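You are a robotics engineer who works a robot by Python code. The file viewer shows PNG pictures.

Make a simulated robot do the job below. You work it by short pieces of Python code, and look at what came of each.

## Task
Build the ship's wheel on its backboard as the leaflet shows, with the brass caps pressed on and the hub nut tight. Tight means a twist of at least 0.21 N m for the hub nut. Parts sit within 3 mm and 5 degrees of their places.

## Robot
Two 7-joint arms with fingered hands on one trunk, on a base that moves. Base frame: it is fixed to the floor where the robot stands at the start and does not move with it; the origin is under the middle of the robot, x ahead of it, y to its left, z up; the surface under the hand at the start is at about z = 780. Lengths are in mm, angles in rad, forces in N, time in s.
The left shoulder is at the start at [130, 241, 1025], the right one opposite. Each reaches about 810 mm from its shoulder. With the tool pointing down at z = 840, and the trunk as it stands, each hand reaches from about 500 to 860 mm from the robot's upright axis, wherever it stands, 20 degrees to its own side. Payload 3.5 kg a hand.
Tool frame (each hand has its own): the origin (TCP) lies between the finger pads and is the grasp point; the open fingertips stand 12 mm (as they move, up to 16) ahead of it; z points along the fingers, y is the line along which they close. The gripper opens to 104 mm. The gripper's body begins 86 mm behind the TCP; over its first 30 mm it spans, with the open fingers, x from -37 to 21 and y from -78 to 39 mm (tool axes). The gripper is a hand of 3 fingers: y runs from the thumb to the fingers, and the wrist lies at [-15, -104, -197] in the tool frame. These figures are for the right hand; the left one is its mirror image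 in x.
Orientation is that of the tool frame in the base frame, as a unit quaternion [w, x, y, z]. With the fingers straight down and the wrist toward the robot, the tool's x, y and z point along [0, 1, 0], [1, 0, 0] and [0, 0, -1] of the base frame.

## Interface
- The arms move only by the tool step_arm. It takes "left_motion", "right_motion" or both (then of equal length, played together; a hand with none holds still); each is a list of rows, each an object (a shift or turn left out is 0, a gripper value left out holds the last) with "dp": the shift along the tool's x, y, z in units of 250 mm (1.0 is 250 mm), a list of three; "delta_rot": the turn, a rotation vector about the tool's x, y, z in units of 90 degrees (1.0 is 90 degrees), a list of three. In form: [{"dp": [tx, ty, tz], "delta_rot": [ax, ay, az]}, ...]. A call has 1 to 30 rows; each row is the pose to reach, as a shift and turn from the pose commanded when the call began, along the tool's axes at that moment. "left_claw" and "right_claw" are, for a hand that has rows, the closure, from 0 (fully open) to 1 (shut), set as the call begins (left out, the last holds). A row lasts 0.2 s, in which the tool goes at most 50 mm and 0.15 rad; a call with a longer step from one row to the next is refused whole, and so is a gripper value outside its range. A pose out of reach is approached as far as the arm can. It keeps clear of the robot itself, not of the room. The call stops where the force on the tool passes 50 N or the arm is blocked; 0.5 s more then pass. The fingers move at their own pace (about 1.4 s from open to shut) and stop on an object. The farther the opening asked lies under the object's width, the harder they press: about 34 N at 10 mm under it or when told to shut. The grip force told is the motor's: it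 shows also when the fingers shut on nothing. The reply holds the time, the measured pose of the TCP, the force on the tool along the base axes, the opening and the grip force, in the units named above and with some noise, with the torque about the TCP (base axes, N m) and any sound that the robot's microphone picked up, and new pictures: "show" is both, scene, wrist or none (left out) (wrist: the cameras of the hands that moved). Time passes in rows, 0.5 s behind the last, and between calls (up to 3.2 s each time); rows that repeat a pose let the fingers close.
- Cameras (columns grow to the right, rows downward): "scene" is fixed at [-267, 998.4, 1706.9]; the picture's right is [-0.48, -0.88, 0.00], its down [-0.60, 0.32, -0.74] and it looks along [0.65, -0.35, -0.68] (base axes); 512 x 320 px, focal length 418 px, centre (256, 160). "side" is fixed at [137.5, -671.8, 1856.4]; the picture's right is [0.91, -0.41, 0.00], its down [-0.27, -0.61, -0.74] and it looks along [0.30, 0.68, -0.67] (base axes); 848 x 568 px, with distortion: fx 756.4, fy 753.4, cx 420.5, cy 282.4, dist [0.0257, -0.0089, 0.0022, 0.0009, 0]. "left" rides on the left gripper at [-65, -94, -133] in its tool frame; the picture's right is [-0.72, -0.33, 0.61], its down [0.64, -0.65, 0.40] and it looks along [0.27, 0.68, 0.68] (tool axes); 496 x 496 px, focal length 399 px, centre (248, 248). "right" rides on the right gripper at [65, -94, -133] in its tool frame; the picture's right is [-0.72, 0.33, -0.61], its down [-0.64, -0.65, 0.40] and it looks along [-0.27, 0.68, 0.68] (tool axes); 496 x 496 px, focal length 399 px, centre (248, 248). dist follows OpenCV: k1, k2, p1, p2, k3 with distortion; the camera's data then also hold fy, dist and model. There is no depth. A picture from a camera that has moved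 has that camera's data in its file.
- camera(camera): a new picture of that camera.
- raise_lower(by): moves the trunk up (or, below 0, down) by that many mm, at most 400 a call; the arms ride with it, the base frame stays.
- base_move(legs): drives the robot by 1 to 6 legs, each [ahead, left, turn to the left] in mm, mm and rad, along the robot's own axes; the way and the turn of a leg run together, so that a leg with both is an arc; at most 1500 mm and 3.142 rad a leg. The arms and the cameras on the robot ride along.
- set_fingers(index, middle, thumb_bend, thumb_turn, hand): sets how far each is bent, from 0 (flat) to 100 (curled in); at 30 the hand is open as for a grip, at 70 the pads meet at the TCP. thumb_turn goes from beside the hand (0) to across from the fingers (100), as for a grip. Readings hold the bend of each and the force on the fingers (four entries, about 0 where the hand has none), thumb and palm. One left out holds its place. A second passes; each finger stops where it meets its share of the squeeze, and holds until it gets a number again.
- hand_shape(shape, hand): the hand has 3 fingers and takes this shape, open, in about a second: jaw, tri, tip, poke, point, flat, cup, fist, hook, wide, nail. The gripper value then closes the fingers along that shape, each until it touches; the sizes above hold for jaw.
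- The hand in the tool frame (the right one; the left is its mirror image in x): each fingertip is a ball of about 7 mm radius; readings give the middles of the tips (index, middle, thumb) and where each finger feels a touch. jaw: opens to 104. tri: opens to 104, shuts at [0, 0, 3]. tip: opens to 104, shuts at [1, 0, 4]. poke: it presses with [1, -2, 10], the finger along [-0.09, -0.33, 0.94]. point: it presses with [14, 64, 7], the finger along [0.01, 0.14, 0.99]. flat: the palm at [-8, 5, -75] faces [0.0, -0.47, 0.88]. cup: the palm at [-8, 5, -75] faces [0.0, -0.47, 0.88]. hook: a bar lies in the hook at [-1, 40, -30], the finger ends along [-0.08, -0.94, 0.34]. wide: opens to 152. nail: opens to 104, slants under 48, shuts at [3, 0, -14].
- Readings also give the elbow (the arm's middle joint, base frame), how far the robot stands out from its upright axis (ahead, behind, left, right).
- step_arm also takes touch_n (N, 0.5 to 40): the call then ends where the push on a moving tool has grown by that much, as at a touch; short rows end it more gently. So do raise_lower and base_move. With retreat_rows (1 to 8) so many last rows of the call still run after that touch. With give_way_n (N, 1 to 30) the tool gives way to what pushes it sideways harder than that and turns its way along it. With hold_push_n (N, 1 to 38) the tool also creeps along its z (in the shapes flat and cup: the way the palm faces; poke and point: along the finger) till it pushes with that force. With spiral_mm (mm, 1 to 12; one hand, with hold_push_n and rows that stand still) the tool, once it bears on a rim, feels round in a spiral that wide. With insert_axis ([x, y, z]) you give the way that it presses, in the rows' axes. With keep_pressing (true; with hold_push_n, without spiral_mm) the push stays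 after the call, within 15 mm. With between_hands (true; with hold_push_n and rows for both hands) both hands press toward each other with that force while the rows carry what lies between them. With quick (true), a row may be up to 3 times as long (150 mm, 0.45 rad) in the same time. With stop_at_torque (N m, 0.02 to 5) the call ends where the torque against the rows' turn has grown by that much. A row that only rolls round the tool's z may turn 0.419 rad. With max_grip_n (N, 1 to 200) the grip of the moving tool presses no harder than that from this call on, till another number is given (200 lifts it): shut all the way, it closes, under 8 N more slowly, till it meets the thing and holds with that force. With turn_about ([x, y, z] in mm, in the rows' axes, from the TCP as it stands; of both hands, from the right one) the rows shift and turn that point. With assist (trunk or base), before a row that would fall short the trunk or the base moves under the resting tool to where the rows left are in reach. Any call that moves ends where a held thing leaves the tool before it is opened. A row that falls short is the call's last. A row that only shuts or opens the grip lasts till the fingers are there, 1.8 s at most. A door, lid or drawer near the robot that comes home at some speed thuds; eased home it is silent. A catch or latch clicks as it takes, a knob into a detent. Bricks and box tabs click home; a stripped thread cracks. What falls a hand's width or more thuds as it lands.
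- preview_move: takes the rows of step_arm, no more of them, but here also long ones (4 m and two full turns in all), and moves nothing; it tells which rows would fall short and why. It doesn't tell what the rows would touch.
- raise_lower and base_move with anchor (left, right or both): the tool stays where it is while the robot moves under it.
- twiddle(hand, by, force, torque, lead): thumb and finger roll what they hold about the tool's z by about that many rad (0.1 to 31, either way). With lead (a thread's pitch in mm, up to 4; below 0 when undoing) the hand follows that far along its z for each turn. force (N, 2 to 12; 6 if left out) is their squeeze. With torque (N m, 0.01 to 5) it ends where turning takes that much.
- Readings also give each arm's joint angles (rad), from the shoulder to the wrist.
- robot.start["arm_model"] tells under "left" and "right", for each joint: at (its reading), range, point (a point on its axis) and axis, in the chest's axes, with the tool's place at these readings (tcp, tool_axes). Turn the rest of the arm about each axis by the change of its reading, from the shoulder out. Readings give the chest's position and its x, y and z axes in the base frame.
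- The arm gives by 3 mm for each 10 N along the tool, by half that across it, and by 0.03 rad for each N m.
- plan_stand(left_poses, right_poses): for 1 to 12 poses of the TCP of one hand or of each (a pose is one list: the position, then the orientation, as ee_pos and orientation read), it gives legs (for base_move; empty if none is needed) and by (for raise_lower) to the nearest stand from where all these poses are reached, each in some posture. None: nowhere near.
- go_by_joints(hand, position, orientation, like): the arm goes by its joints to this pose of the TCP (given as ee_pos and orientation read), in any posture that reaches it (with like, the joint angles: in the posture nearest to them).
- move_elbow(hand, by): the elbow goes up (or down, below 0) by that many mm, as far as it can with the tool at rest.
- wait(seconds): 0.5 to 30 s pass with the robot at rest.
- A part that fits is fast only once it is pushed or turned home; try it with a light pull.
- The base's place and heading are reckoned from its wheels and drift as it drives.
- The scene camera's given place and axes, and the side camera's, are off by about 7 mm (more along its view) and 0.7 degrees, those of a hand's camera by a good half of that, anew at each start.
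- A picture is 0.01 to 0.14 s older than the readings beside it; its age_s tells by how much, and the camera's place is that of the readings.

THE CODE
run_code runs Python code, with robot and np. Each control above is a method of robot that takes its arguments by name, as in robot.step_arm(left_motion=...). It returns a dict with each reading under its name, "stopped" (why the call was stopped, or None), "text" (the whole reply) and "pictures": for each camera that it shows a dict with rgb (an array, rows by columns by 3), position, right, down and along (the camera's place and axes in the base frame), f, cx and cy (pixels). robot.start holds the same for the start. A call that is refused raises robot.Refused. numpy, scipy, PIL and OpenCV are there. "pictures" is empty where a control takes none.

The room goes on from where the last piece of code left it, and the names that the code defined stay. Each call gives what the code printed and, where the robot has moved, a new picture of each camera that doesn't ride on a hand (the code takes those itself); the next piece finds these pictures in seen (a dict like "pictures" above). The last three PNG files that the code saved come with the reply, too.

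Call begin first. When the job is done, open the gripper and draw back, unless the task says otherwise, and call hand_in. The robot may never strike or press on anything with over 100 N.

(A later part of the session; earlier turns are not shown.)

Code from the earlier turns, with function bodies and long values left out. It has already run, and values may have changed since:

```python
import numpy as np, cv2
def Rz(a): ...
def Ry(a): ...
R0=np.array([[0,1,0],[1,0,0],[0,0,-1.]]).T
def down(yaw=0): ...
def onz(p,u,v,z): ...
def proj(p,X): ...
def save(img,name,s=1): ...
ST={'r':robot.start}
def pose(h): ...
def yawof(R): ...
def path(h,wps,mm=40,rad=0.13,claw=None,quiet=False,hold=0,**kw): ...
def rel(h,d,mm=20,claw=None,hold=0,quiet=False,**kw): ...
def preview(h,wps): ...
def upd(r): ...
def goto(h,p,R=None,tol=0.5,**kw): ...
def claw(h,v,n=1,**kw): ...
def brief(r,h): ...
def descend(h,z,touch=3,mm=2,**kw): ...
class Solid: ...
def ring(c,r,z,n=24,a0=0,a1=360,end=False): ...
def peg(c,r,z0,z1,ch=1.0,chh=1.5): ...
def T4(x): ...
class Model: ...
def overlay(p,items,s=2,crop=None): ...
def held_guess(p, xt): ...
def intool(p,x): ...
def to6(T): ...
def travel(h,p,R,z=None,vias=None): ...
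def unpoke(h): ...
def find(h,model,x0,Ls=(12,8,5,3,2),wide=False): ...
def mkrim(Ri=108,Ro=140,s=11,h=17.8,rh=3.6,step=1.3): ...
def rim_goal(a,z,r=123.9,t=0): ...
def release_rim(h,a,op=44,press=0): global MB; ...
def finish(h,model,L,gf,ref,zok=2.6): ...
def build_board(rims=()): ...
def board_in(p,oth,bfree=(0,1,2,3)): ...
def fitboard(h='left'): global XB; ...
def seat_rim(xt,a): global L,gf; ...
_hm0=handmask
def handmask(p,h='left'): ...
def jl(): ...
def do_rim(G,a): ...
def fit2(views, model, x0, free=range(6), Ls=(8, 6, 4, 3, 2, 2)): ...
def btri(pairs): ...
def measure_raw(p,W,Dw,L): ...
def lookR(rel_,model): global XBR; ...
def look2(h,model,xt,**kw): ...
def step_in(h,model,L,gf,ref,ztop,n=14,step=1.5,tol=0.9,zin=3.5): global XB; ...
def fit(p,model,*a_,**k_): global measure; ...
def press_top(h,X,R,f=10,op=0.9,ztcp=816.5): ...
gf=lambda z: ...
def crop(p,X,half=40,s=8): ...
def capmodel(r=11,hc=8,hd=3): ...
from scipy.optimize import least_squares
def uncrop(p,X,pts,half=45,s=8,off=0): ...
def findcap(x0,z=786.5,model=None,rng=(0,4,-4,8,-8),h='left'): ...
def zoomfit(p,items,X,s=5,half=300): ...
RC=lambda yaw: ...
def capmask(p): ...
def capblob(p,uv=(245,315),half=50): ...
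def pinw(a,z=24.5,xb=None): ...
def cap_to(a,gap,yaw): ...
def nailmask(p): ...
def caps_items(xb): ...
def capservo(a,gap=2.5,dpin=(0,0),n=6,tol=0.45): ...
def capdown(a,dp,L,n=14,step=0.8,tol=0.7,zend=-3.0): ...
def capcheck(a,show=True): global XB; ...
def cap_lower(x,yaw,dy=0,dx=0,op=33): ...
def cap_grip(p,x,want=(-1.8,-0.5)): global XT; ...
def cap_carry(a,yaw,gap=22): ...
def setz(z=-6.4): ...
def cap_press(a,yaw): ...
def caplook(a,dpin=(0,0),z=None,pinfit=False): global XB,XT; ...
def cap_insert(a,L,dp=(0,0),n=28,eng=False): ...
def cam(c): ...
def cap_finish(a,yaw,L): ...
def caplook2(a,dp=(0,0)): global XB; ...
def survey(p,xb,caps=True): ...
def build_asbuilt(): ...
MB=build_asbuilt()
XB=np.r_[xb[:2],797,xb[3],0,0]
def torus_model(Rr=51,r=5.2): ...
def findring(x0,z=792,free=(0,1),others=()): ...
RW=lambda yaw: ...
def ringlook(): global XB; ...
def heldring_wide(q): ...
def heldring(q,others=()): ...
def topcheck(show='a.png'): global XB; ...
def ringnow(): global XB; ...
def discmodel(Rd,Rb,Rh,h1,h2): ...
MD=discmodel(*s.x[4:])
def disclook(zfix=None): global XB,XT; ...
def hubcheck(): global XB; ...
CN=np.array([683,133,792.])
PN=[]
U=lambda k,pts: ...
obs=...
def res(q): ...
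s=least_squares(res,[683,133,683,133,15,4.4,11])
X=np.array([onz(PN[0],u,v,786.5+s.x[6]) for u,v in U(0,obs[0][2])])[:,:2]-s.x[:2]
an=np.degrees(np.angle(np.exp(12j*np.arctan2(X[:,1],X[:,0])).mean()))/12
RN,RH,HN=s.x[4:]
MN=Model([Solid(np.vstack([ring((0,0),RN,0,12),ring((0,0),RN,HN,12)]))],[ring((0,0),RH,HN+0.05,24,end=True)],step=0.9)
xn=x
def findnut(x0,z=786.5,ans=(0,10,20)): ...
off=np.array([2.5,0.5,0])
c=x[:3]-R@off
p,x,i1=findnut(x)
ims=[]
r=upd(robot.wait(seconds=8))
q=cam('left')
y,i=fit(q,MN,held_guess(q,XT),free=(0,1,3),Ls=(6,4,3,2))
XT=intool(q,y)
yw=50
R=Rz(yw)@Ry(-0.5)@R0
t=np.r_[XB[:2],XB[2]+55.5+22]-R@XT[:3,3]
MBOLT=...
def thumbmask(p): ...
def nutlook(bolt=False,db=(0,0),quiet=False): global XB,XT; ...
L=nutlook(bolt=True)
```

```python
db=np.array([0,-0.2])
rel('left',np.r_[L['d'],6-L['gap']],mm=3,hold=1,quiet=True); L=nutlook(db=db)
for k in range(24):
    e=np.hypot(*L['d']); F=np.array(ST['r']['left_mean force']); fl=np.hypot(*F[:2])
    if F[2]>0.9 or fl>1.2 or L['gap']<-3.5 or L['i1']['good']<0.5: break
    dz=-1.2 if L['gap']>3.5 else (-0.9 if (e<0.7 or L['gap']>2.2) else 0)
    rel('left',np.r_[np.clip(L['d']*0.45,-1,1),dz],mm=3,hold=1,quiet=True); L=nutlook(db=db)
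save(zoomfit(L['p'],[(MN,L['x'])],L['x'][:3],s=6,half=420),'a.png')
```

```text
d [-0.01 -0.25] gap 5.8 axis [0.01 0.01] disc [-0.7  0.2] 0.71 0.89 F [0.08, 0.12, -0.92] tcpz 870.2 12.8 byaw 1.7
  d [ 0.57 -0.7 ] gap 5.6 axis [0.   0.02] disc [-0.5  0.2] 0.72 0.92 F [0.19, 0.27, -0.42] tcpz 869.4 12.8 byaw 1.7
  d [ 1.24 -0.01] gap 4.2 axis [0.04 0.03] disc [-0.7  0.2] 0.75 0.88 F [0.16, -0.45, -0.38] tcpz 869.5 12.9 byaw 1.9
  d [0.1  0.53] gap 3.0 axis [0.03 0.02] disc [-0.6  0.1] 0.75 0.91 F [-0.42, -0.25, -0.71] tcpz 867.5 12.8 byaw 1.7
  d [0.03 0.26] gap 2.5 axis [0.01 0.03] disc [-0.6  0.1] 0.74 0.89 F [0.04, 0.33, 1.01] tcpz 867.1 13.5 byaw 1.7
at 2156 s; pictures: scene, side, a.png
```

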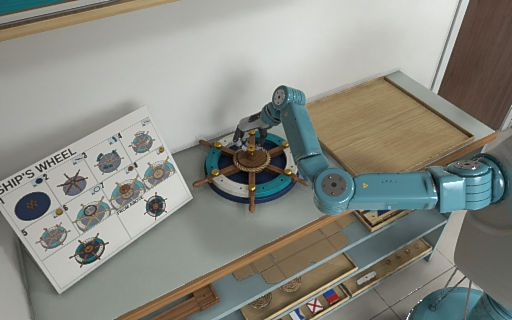

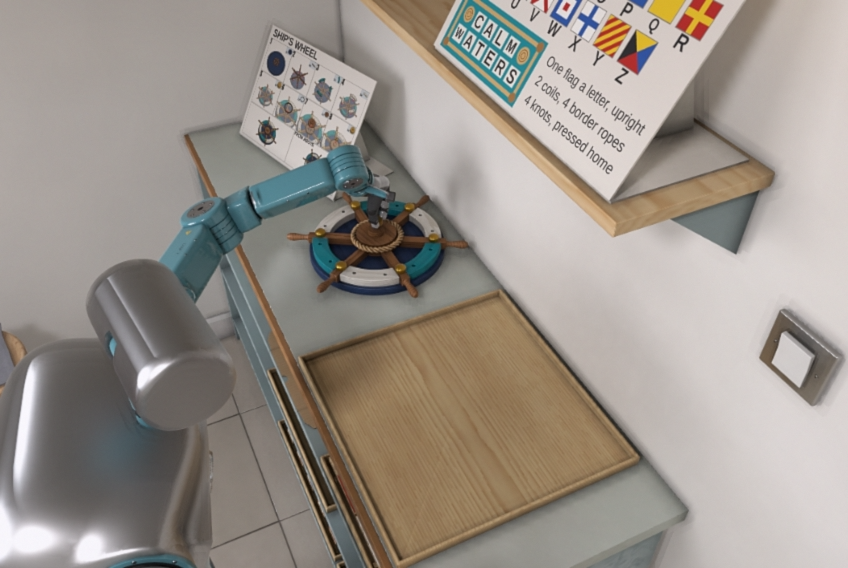

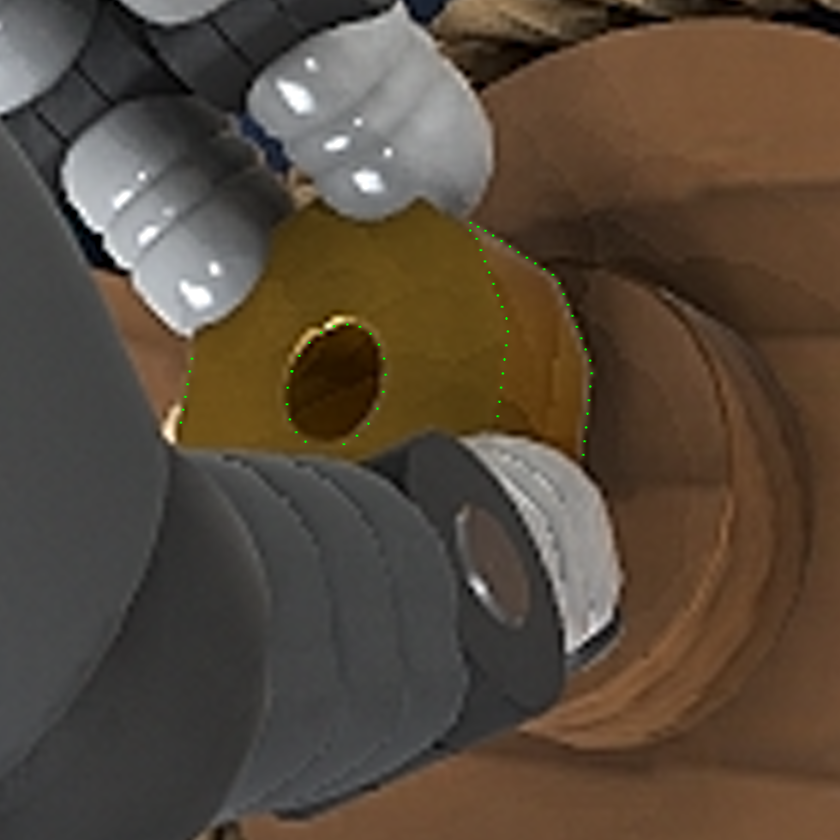

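```python
setz(13.6); rel('left',(0,0,3.5),mm=3,hold=1,quiet=True); L=nutlook(db=db)
for k in range(24):
    e=np.hypot(*L['d']); F=np.array(ST['r']['left_mean force']); fl=np.hypot(*F[:2])
    if F[2]>0.7 or fl>1.2 or L['gap']<-3.5 or L['i1']['good']<0.5: break
    dz=-0.9 if (e<0.7 or L['gap']>2.8) else 0
    rel('left',np.r_[np.clip(L['d']*0.45,-1,1),dz],mm=3,hold=1,quiet=True); L=nutlook(db=db)
save(zoomfit(L['p'],[(MN,L['x'])],L['x'][:3],s=6,half=420),'a.png')
```

```text
d [-0.15 -1.43] gap 2.3 axis [-0.01 -0.03] disc [-0.6  0.2] 0.77 0.92 F [-0.15, 0.14, -0.54] tcpz 868.3 13.3 byaw 1.9
  d [-0.19 -1.56] gap 2.3 axis [ 0.   -0.03] disc [-0.6  0.2] 0.79 0.91 F [-0.23, 0.09, -0.44] tcpz 868.4 13.3 byaw 1.8
  d [ 0.2  -0.67] gap 3.1 axis [ 0.01 -0.02] disc [-0.6  0.1] 0.77 0.9 F [0.0, -0.06, -0.59] tcpz 870.0 13.3 byaw 1.8
  d [ 0.52 -0.1 ] gap 1.9 axis [-0.    0.02] disc [-0.7  0.3] 0.76 0.91 F [0.45, -0.03, -0.84] tcpz 867.7 13.0 byaw 1.9
  d [-0.73  0.68] gap 1.7 axis [-0.  0.] disc [-0.6  0.1] 0.71 0.89 F [-0.36, -0.15, -0.53] tcpz 868.8 12.7 byaw 1.7
  d [-0.2  -0.81] gap 1.5 axis [0.   0.03] disc [-0.7  0.2] 0.71 0.9 F [-0.06, 0.04, -1.28] tcpz 868.3 12.7 byaw 1.8
  d [-0.23 -0.72] gap 1.5 axis [0.01 0.02] disc [-0.7  0.2] 0.74 0.9 F [-0.17, -0.13, -0.21] tcpz 868.3 12.6 byaw 1.8
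  d [-0.69  0.61] gap 1.2 axis [-0.  0.] disc [-0.7  0.2] 0.76 0.88 F [0.13, -0.34, -0.65] tcpz 866.7 12.5 byaw 1.8
  d [-0.66  0.55] gap 1.2 axis [-0.  0.] disc [-0.7  0.2] 0.77 0.89 F [0.08, 0.05, -0.73] tcpz 866.7 12.6 byaw 1.8
  d [ 0.71 -0.05] gap 0.9 axis [-0.02 -0.02] disc [-0.6  0.2] 0.83 0.9 F [0.31, -0.11, -0.63] tcpz 867.1 15.0 byaw 1.9
  d [-0.97 -0.11] gap 0.8 axis [-0.04 -0.06] disc [-0.6  0.2] 0.78 0.89 F [0.05, 0.2, -0.3] tcpz 866.7 13.3 byaw 1.7
  d [-0.44  0.56] gap 0.6 axis [-0.04 -0.06] disc [-0.6  0.2] 0.81 0.91 F [-0.07, 0.0, -0.6] tcpz 866.5 13.3 byaw 1.8
  d [-0.15 -0.88] gap 1.1 axis [-0.03 -0.02] disc [-0.6  0.2] 0.82 0.9 F [-0.43, -0.31, -0.51] tcpz 869.3 13.3 byaw 1.8
  d [-0.22 -0.24] gap 0.8 axis [-0.   -0.03] disc [-0.7  0.2] 0.78 0.91 F [-0.4, -0.14, -0.5] tcpz 867.8 14.7 byaw 1.8
  d [ 0.03 -0.17] gap 0.8 axis [-0.03 -0.04] disc [-0.7  0.2] 0.81 0.91 F [0.0, -0.22, -0.38] tcpz 867.8 13.1 byaw 1.8
  d [-0.04 -0.16] gap -0.3 axis [-0.03 -0.06] disc [-0.6  0.2] 0.81 0.88 F [-0.12, 0.06, -0.39] tcpz 867.1 13.2 byaw 1.7
  d [0.32 0.04] gap -0.7 axis [-0.01 -0.01] disc [-0.6  0.2] 0.82 0.89 F [1.03, -0.22, -0.55] tcpz 865.3 13.3 byaw 1.7
  d [0.33 0.2 ] gap -2.2 axis [0.04 0.01] disc [-0.6  0.2] 0.82 0.9 F [-0.01, -0.19, -0.64] tcpz 863.7 12.6 byaw 1.7
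  d [0.3  0.16] gap -2.5 axis [0.01 0.01] disc [-0.6  0.2] 0.92 0.9 F [0.36, 0.0, -0.58] tcpz 863.4 12.8 byaw 1.7
  d [0.35 0.13] gap -4.0 axis [0.01 0.01] disc [-0.6  0.2] 0.88 0.88 F [0.01, -0.05, -0.65] tcpz 862.4 13.0 byaw 1.8
at 2179 s; pictures: scene, side, a.png
```

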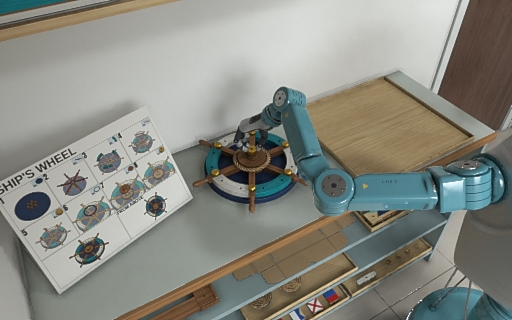

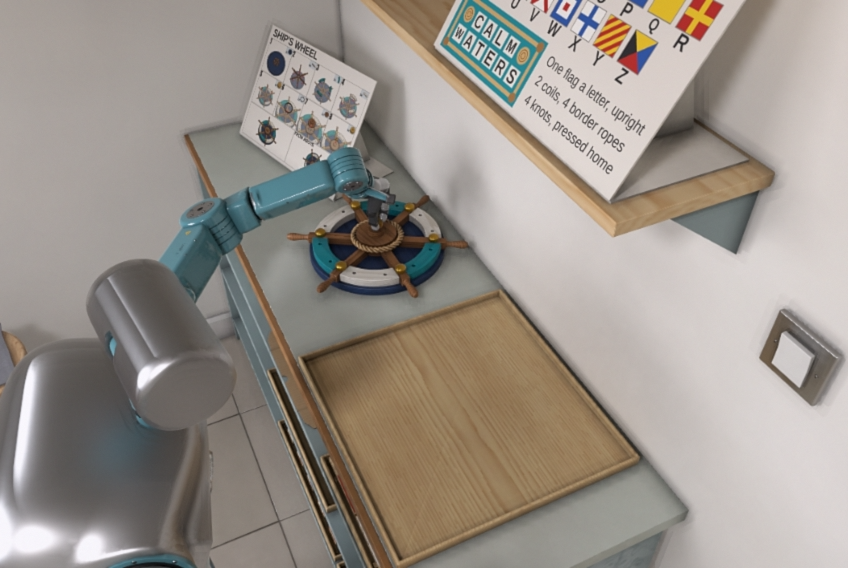

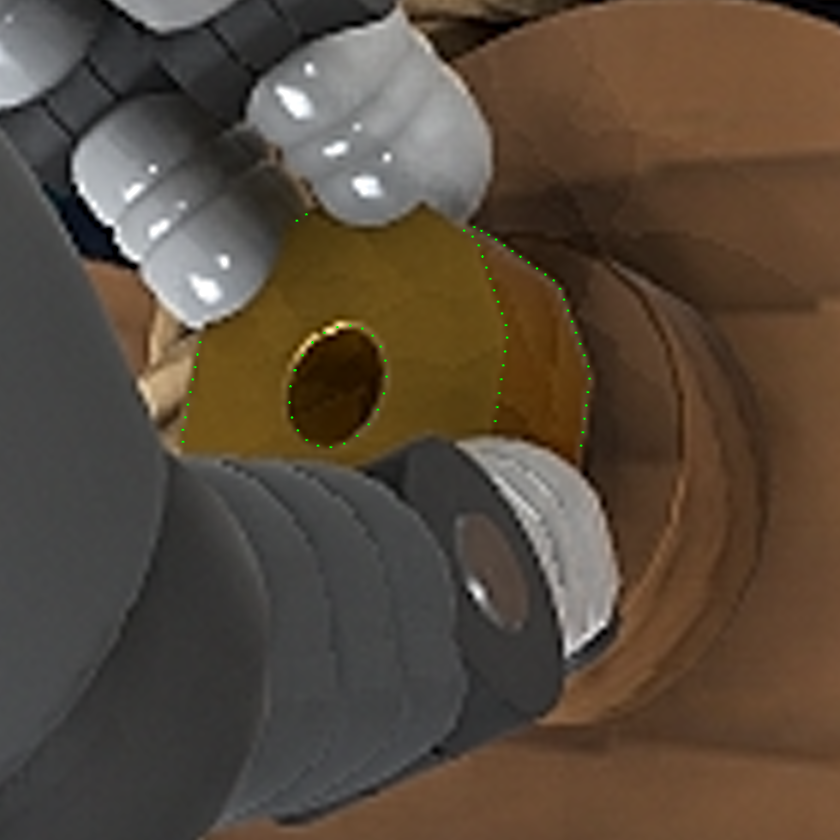

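```python
db=np.array([-0.3,-0.35])
for k in range(16):
    F=np.array(ST['r']['left_mean force'])
    if F[2]>1.5 or L['gap']<-15 or L['i1']['good']<0.5: break
    rel('left',np.r_[np.clip(F[:2]*0.3+L['d']*0.2,-0.6,0.6),-1.0],mm=3,hold=1,quiet=True); L=nutlook(db=db)
print(ST['r']['text'][-400:]); print(ST['r'].get('left_touch'),ST['r']['left_fingertips'],XT[:3,3])
save(zoomfit(L['p'],[(MN,L['x'])],L['x'][:3],s=6,half=420),'a.png')
```

```text
d [-0.16 -0.01] gap -5.0 axis [0.01 0.01] disc [-0.4  0.2] 0.89 0.9 F [0.29, -0.14, -1.0] tcpz 861.2 13.0 byaw 1.8
  d [-0.7  -0.29] gap -5.5 axis [-0.01  0.01] disc [-0.5  0.2] 0.81 0.89 F [0.48, 0.33, -0.5] tcpz 860.7 15.6 byaw 1.8
  d [-0.61  0.15] gap -7.5 axis [0.01 0.01] disc [-0.6  0.2] 0.88 0.88 F [-0.7, -2.25, -0.87] tcpz 858.3 14.3 byaw 1.8
  d [-0.72 -0.  ] gap -7.6 axis [0.02 0.01] disc [-0.5  0.2] 0.87 0.89 F [2.01, -1.53, 1.4] tcpz 858.1 13.9 byaw 1.8
  d [-0.58 -0.23] gap -7.6 axis [0.01 0.01] disc [-0.7  0.3] 0.84 0.88 F [1.65, 0.45, 3.97] tcpz 858.0 13.8 byaw 1.8
9.3, 4.0], [-0.9, -59.6, 2.6]]
right_joint angles: [2.831, 1.576, -1.532, 1.918, 1.714, -1.852, 0.309]
right_elbow: [-34.2, -512.9, 1026.3]
trunk travel left (down, up): [-106.0, 648.0]
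robot x, y, heading: [-95.0, 52.3, -0.165]
stands out: [615.0, 240.0, 671.0, 601.0]
chest position: [25.5, 29.0, 1010.4]
chest axes: [[0.9297, -0.1567, -0.3333], [0.1663, 0.9861, 0.0002], [0.3286, -0.0556, 0.9428]]
[[-4.1, 11.8, 3.3], [8.0, 15.4, 2.8], [0.7, -11.2, 1.7]] [[-7.0, 16.4, 2.5], [11.6, 19.5, 2.2], [-0.2, -16.8, 2.5]] [ 5.27  1.92 13.61]
at 2184 s; pictures: scene, side, a.png
```

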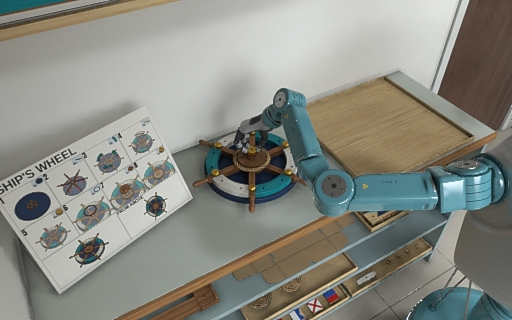

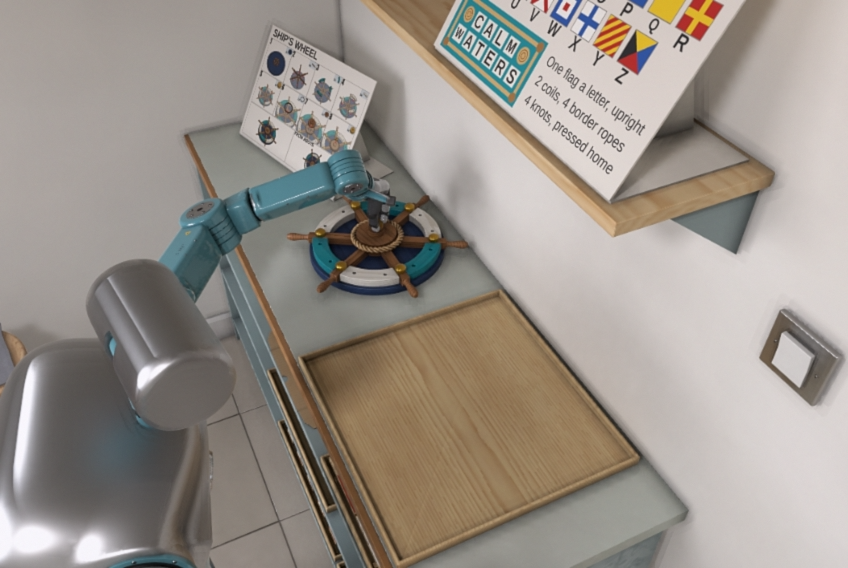

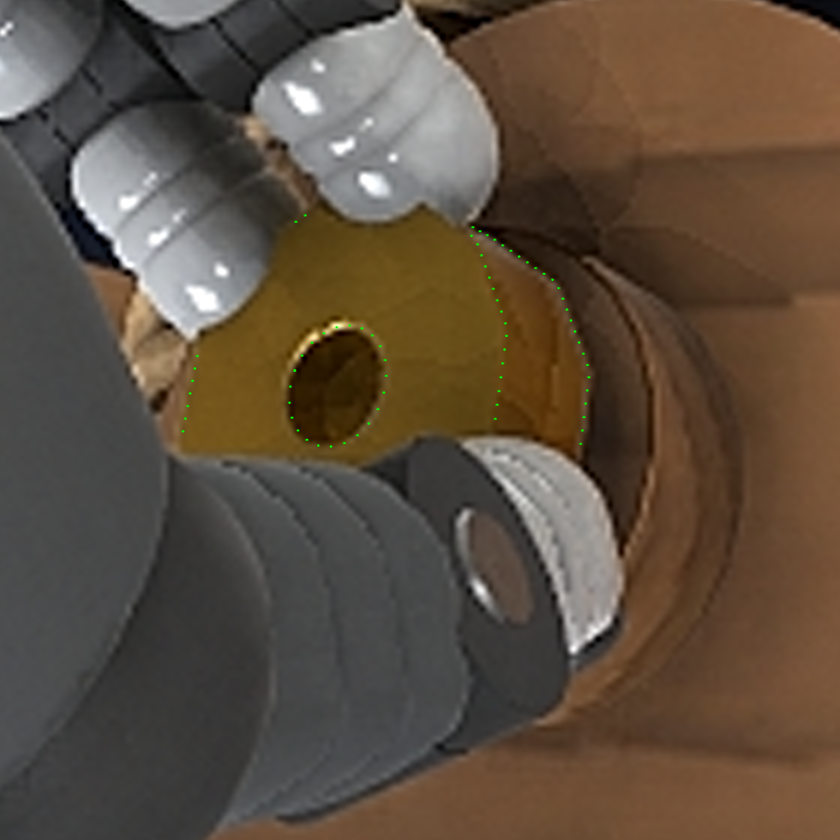

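```python
def turn(deg,push=3,tq=0.15,step=0.1,about=None,hold=2,**kw):
    R=pose('left')[1]; ax=R.T@np.array([0,0,-1.]); n=int(np.ceil(abs(np.radians(deg))/step)); about=XT[:3,3] if about is None else about
    rows=[{'dp':[0,0,0],'delta_rot':(ax*deg/90*min(k+1,n)/n).tolist()} for k in range(n+hold)][:30]
    a=dict(left_motion=rows,turn_about=[float(v) for v in about],**kw)
    if push: a['hold_push_n']=push
    if tq: a['stop_at_torque']=tq
    r=upd(robot.step_arm(**a)); brief(r,'left'); return r
rel('left',(0.4,0.1,0.3),mm=3,hold=1,quiet=True)
r=turn(60); print(r['left_finger forces'],r['left_fingertips'],r.get('left_mean force'))
L=nutlook(db=db); print(L['x'][3]%30,to6(XT)[:4],XB)
save(zoomfit(L['p'],[(MN,L['x'])],L['x'][:3],s=6,half=420),'a.png')
```

```text
[l] t=2187 p=[572.3 555.6 857.8] yaw=-10.1 z=[0.009, -0.008] F=[-0.2, -2.8, 2.7] T=[0.0, 0.0, 0.0] op=22.6 g=20.2 elb_z=985  
[10.0, 8.3, 0.1, 0.0, 16.6, 0.0] [[-6.2, 15.4, 2.9], [12.2, 18.5, 3.1], [-1.1, -16.9, 1.8]] [0.49, -2.48, 1.73]
  d [0.12 0.13] gap -7.8 axis [-0.02  0.01] disc [-1.1  0.2] 0.84 0.92 F [0.01, -2.55, 2.56] tcpz 857.9 16.2 byaw 1.8
1.763695400475246 [ 5.71  1.57 13.61 47.96] [576.56 559.86 797.05   1.83   0.     0.  ]
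at 2188 s; pictures: scene, side, a.png
```

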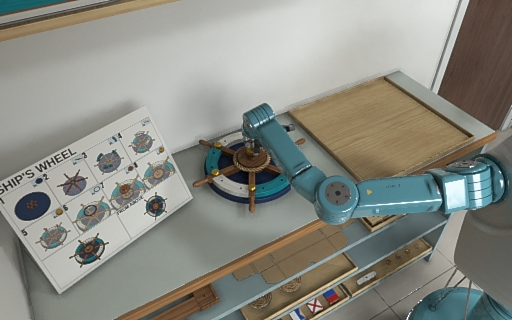

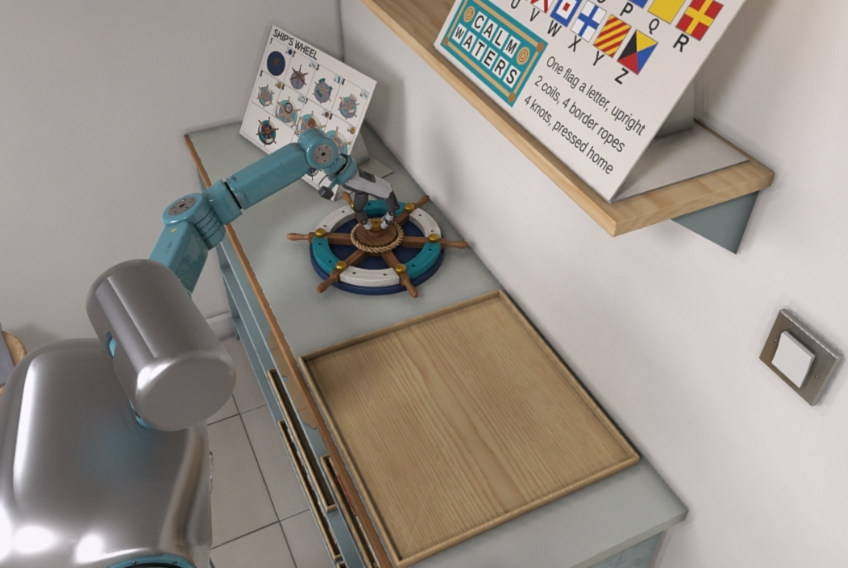

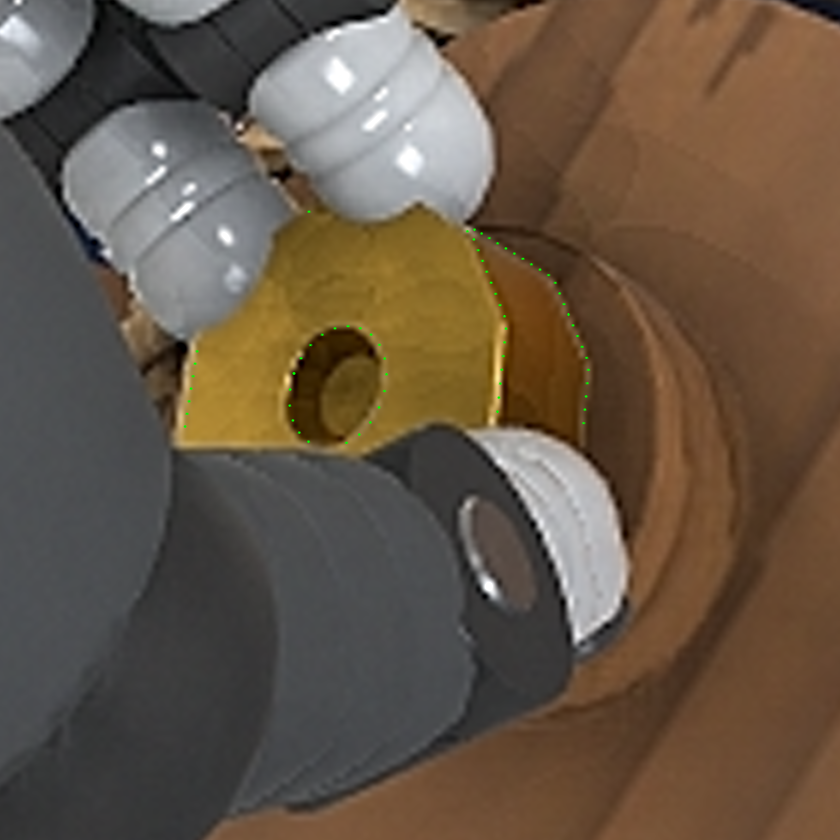

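```python
import inspect
rel('left',[0,-0.4,0],hold=1)
L=nutlook(db=db); jl()
save(L['p']['rgb'],'a.png') if 'save' in globals() else None
print(db)
p0,R0_=pose('left')
for y in [-40,-70,-90,-110,65,80]:
    R=down(y); pn=(p0+R0_@XT[:3,3])-R@XT[:3,3]
    print(y, end=' '); preview('left',[(pn,R)])
```

```text
[l] t=2188 p=[572.3 555.2 858.1] yaw=-10.0 z=[0.009, -0.008] F=[0.2, -1.0, 2.9] T=[0.01, -0.01, 0.04] op=21.8 g=17.2 elb_z=984  
  d [0.09 0.09] gap -7.8 axis [-0.02 -0.02] disc [-1.1  0.1] 0.86 0.92 F [-0.41, -0.82, 2.68] tcpz 858.0 14.5 byaw 1.8
joint margins [1.64 1.18 1.91 1.19 1.34 0.79 2.75] elbow [205.4, 539.1, 983.5]
[-0.3  -0.35]
-40 -70 -90 -110 65 80
at 2189 s; pictures: scene, side, a.png
```

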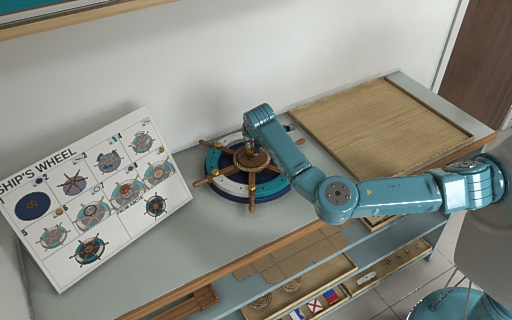

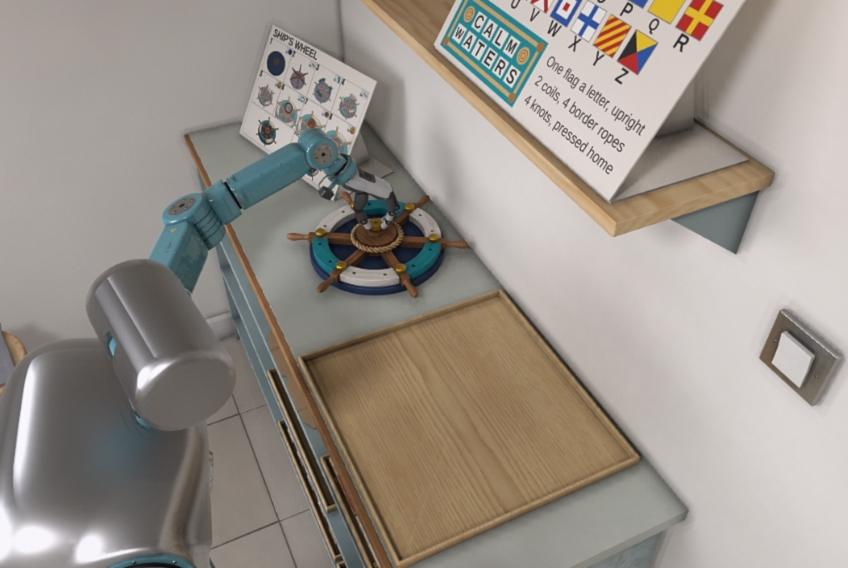

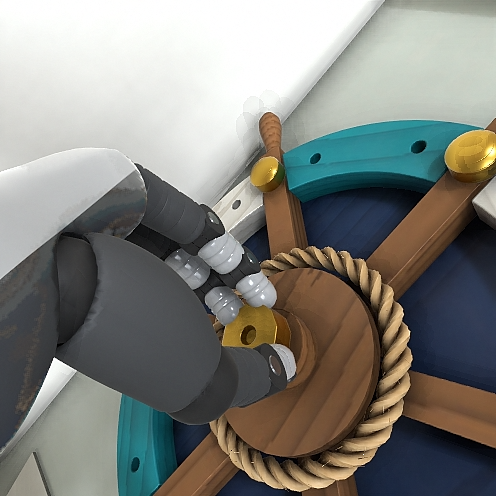

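```python
p0,R0_=pose('left')
for y in [-50,-70,-90,65,80]:
    R=down(y); pn=(p0+R0_@XT[:3,3])-R@XT[:3,3]
    print(y, str(preview('left',[(pn,R)]))[:200])
turn(40,push=3,tq=0.15,step=0.1)
L=nutlook(db=db); jl(); save(L['p']['rgb'],'a.png')
```

```text
-50 {'stopped': None, 'text': 'every row is in reach\nleft fingertips at the last pose, as now bent (base frame): [[575.0, 543.0, 854.0], [590.0, 550.0, 854.0], [559.0, 571.0, 855.0]]', 'every row is in r
-70 {'stopped': None, 'text': 'left hand would fall short: row 1 (row 1: the arm is stretched; short by 2.0 mm and 0.332 rad; no clear posture reaches the last pose from here; it does with the base 71.0 m
-90 {'stopped': None, 'text': 'left hand would fall short: row 1 (row 1: the arm is stretched; short by 4.0 mm and 0.681 rad; no clear posture reaches the last pose from here; it does with the base 200.0 
65 {'stopped': None, 'text': 'every row is in reach\nleft fingertips at the last pose, as now bent (base frame): [[592.0, 567.0, 854.0], [578.0, 578.0, 854.0], [573.0, 541.0, 855.0]]', 'every row is in r
80 {'stopped': None, 'text': 'every row is in reach\nleft fingertips at the last pose, as now bent (base frame): [[590.0, 572.0, 854.0], [574.0, 579.0, 854.0], [578.0, 541.0, 855.0]]', 'every row is in r
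[l] t=2191 p=[569.1 556.6 858.5] yaw=-50.0 z=[-0.002, -0.018] F=[-2.0, -1.9, 2.9] T=[0.03, 0.0, 0.02] op=23.0 g=20.2 elb_z=1016  
  d [-0.42 -0.31] gap -8.3 axis [-0.02 -0.02] disc [-0.8  0.5] 0.8 0.86 F [-1.47, -1.42, 2.41] tcpz 858.5 15.9 byaw 2.1
joint margins [1.13 1.42 1.87 0.31 1.43 0.31 1.64] elbow [300.9, 478.7, 1016.0]
at 2191 s; pictures: scene, side, a.png
```

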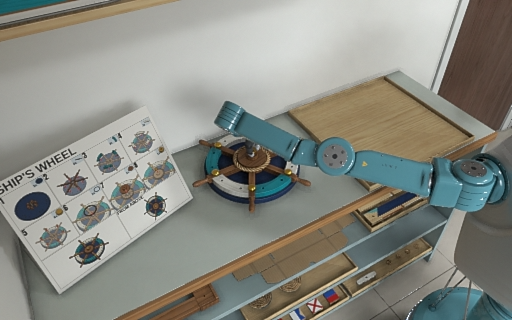

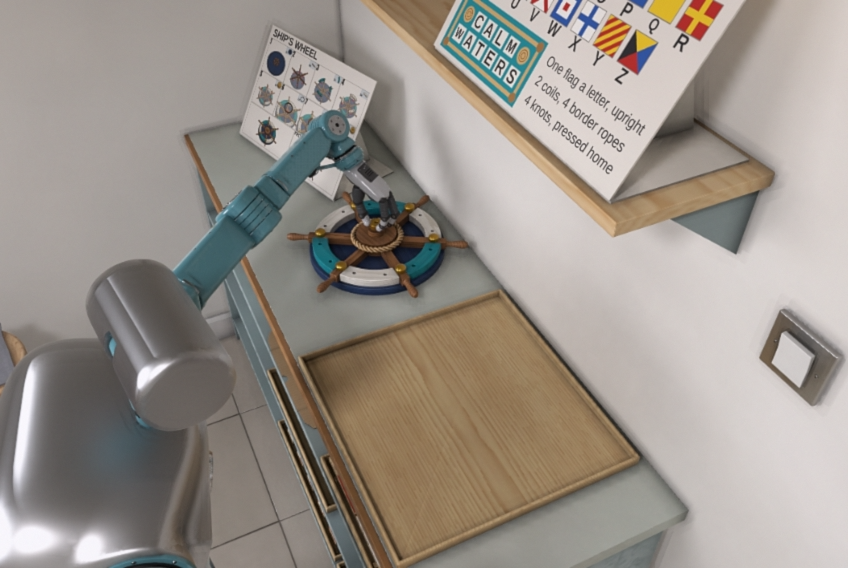

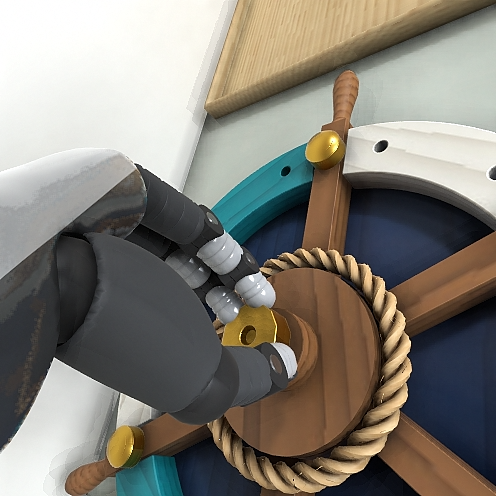

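```python
rel('left',[-0.4,-0.4,0],hold=1)
r=claw('left',1-48/104,n=5); brief(r,'left'); print(r['left_finger forces'],r['left_fingertips'],r.get('left_touch'))
L0=L
p,x,i=findnut(np.r_[L0['x'][:2],0,L0['x'][3]],z=L0['x'][2],ans=(0,10,20)); print(x,i)
xf,if_=fit(p,MN,x,free=(0,1,2,3,4,5),Ls=(3,2,2)); print(xf,if_, xf[2]-XB[2])
save(crop(p['rgb'],200,270,320,390,6) if False else cv2.resize(p['rgb'][260:400,190:330],None,fx=6,fy=6,interpolation=cv2.INTER_CUBIC),'a.png')
```

```text
[l] t=2192 p=[569.  556.5 858.6] yaw=-50.1 z=[-0.001, -0.015] F=[-0.1, -0.4, 2.3] T=[0.02, 0.0, 0.01] op=22.9 g=19.7 elb_z=1012  
[l] t=2194 p=[568.5 558.2 856.5] yaw=-50.0 z=[-0.003, -0.016] F=[-0.6, 0.8, 0.6] T=[-0.03, -0.01, 0.0] op=47.4 g=0.0 elb_z=1012  
[0.0, 0.0, 0.1, 0.0, 0.1, 0.1] [[-6.6, 30.2, 4.1], [11.3, 31.4, 4.5], [0.1, -30.9, 3.0]] None
[573.15 561.33 844.88  21.6    0.     0.  ] {'n': 156, 'good': 0.86, 'rms': 0.49}
[571.55 561.96 847.23  20.53  -0.86   0.34] {'n': 147, 'good': 0.95, 'rms': 0.42} 49.50130062660821
at 2195 s; pictures: scene, side, a.png
```

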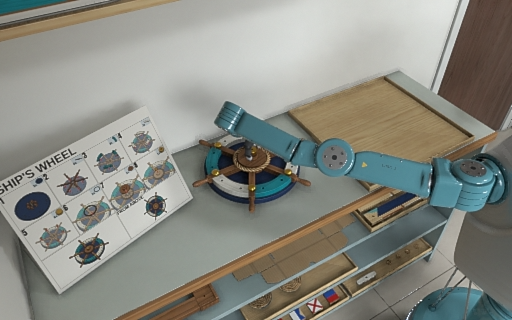

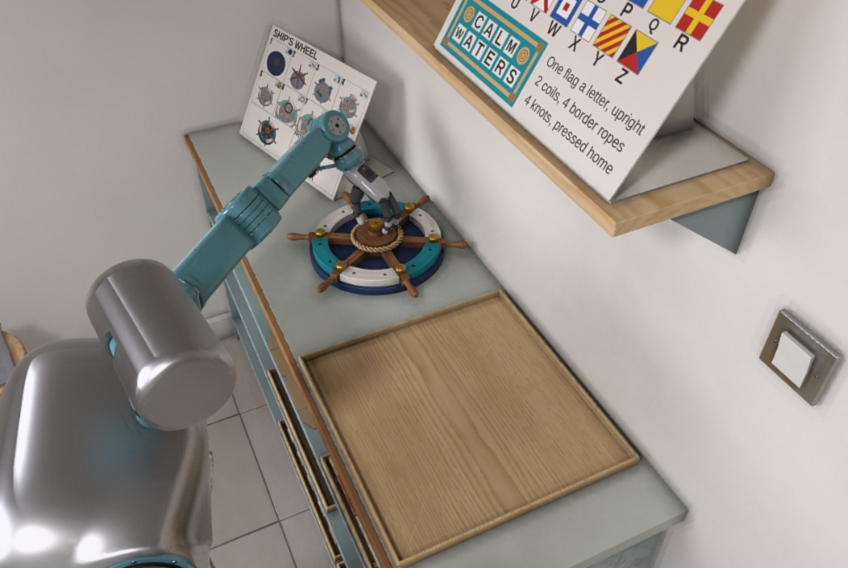

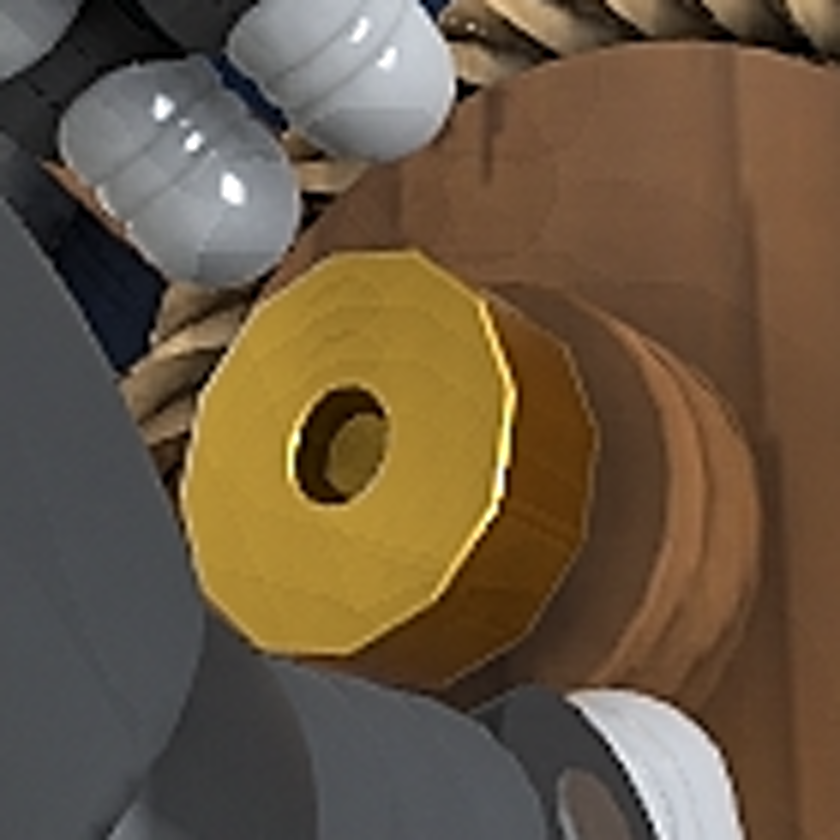

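```python
def freelook(h0,quiet=False):
    # nut on bolt, hand open: board centre + nut height/yaw
    global XB
    upd(robot.wait(seconds=0.5)); p=cam('left'); p['hand']='left'
    m=_hm0(p,'left').astype(np.uint8); cv2.fillPoly(m,[cv2.convexHull(proj(p,np.vstack([ring(XB[:2],60,XB[2]+17,48),ring(XB[:2],60,XB[2]+30,48),ring(XB[:2],20,XB[2]+58,24)])).round().astype(np.int32))],1); p2=dict(p); p2['mask']=m>0
    xb,i2=board_in(p2,caps_items(XB))
    if i2['good']>0.6: XB=xb.copy()
    c=[fit(p,MN,np.r_[xb[:2]+db,xb[2]+h0+dz,a,0,0],free=(0,1,3),Ls=(4,3,2)) for a in (0,10,20) for dz in (0,)]
    x,i=max(c,key=lambda t:t[1]['good'])
    # slide along the view ray until nearest to board axis
    C=np.array(p['position']); v=x[:3]-C; v=v/v[2]; s=np.dot(xb[:2]+db-x[:2],v[:2])/np.dot(v[:2],v[:2]); xn=x.copy(); xn[:3]=x[:3]+s*v
    if not quiet: print('  board',xb[:4].round(1),i2['good'],'nut h %.1f'%(xn[2]-xb[2]),'off',(xn[:2]-xb[:2]).round(1),'yaw %.1f'%(x[3]%30),i['good'])
    return dict(p=p,xb=xb,x=xn,h=xn[2]-xb[2],i=i)
GO=np.array([4.5,1.0,0])
def swing(y,c,z):
    p0,R=pose('left'); y0=yawof(R); n=max(1,int(np.ceil(abs(y-y0)/15)))
    wps=[]
    for k in range(1,n+1):
        Rk=down(y0+(y-y0)*k/n); q=np.r_[c,0]-Rk@GO; q[2]=z; wps.append((q,Rk))
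    return path('left',wps,rad=0.14,hold=1,quiet=True)
F=freelook(47.5)
swing(70,F['x'][:2],858); brief(ST['r'],'left'); jl()
F=freelook(47.5); save(F['p']['rgb'],'a.png')
```

```text
board [574.  561.2 796.5   2.1] 0.85 nut h 47.7 off [-0.2  0. ] yaw 28.8 0.71
[l] t=2199 p=[578.3 559.5 859. ] yaw=69.9 z=[0.004, -0.001] F=[0.0, -1.0, 0.6] T=[-0.02, -0.02, 0.01] op=47.5 g=0.1 elb_z=961  
joint margins [1.53 1.44 1.87 1.18 2.27 0.21 1.75] elbow [264.5, 498.2, 961.1]
  board [576.6 562.  796.7   1.9] 0.85 nut h 47.9 off [-0.  -0.3] yaw 18.3 0.93
at 2200 s; pictures: scene, side, a.png
```

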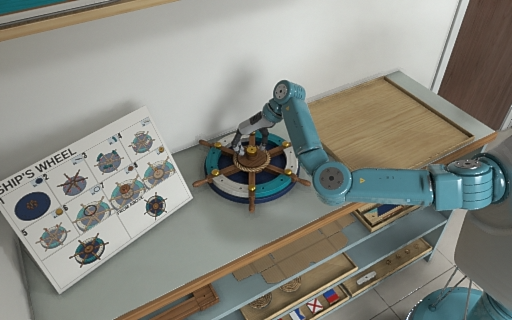

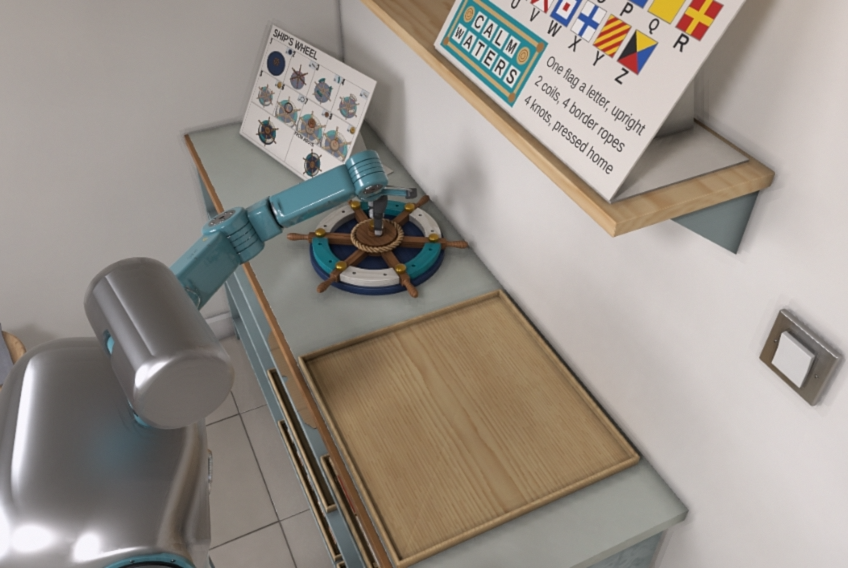

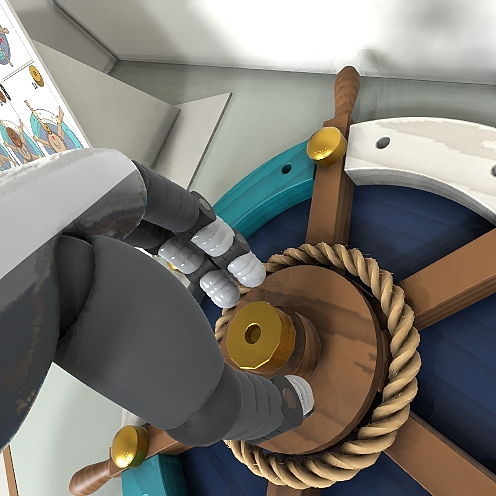

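```python
def relieve(n=4,tol=1.0,k=0.2):
    for _ in range(n):
        r=upd(robot.wait(seconds=0.5)); f=np.array(r['left_mean force'][:2])-F0[:2]
        if np.linalg.norm(f)<tol: break
        d=np.clip(k*f,-0.8,0.8); rel('left',[d[0],d[1],0],hold=1,quiet=True)
    return f
def regrip(F,op=17):
    global F0,XT
    R=pose('left')[1]; q=np.r_[F['x'][:2],0]-R@GO; q[2]=F['xb'][2]+max(F['h']+6.5,50.5)+3
    goto('left',q,down(yawof(R)))
    F0=np.array(upd(robot.wait(seconds=0.5))['left_mean force'])
    claw('left',1-32/104,n=3); r=claw('left',1-23/104,n=3); r=claw('left',1-op/104,n=3); f=relieve(); r=ST['r']
    print('  grip',r['left_opening'],r['left_finger forces'],r.get('left_touch'),'f',f.round(1),'F',r['left_mean force'],'F0',F0,'T',r['left_torque'])
    XT=intool(F['p'],F['x']) if False else XT
    p,R=pose('left'); XT=np.linalg.inv(np.block([[R,p[:,None]],[np.zeros((1,3)),np.ones((1,1))]]))@T4(F['x'])
regrip(F); print(XT[:3,3])
L=nutlook(db=db); print(XT[:3,3]); save(L['p']['rgb'],'a.png')
```

```text
Traceback (most recent call last):
  File "code208", line 16, in <module>
    regrip(F); print(XT[:3,3])
    ~~~~~~^^^
  File "code208", line 13, in regrip
    print('  grip',r['left_opening'],r['left_finger forces'],r.get('left_touch'),'f',f.round(1),'F',r['left_mean force'],'F0',F0,'T',r['left_torque'])
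                                                                                                    ~^^^^^^^^^^^^^^^^^^^
KeyError: 'left_mean force'
at 2211 s; pictures: scene, side
```

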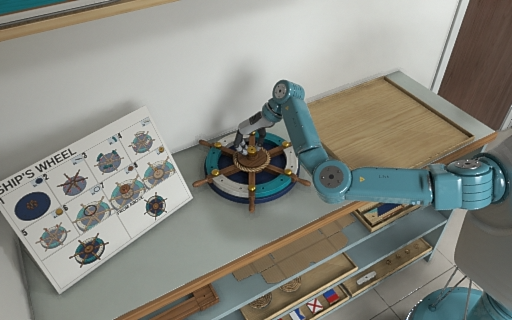

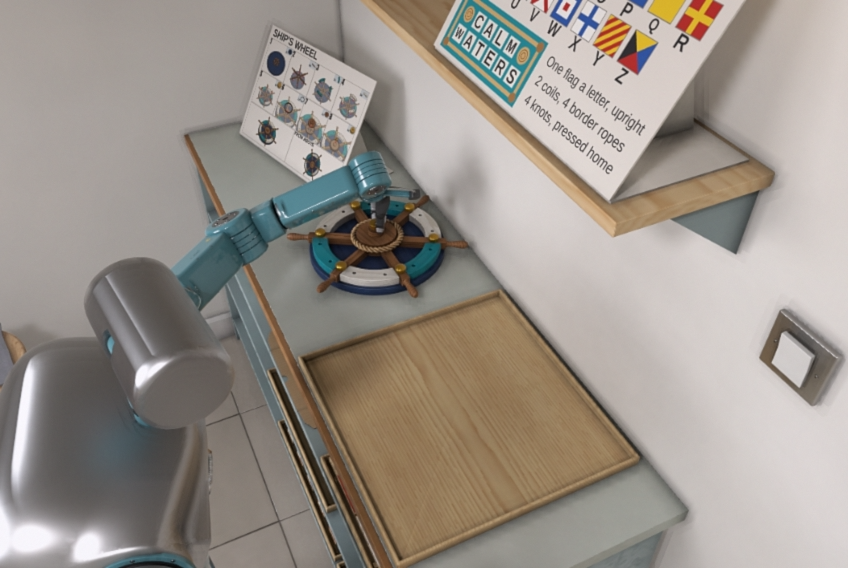

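```python
r=upd(robot.wait(seconds=0.5)); print(r['left_opening'],r['left_finger forces'],r.get('left_touch'),r['left_mean force'],F0,r['left_torque']); brief(r,'left')
def setXT(x):
    global XT
    p,R=pose('left'); XT=np.linalg.inv(np.block([[R,p[:,None]],[np.zeros((1,3)),np.ones((1,1))]]))@T4(x)
setXT(F['x']); print(XT[:3,3])
L=nutlook(db=db); print(XT[:3,3],L['xb']); save(L['p']['rgb'],'a.png')
```

```text
21.8 [1.3, 6.5, 0.0, 0.1, 7.3, 0.1] [[-0.4, 12.5, 3.2], [10.1, 16.5, 3.1], [4.5, -11.6, 2.9]] [0.98, -0.18, -0.06] [ 0.16  0.2  -0.42] [-0.02, -0.03, 0.02]
[l] t=2212 p=[582.5 556.7 853.7] yaw=70.0 z=[-0.003, -0.006] F=[1.3, -0.2, 0.1] T=[-0.02, -0.03, 0.02] op=21.8 g=12.9 elb_z=957  
[7.31 2.78 9.07]
  d [-0.79 -0.11] gap -7.4 axis [-0.01 -0.01] disc [-0.6  0.3] 0.92 0.82 F [0.95, -0.92, 0.16] tcpz 853.7 9.0 byaw 1.9
[8.28 1.06 9.08] [576.26 562.04 797.32   1.89   0.     0.  ]
at 2212 s; pictures: scene, side, a.png
```

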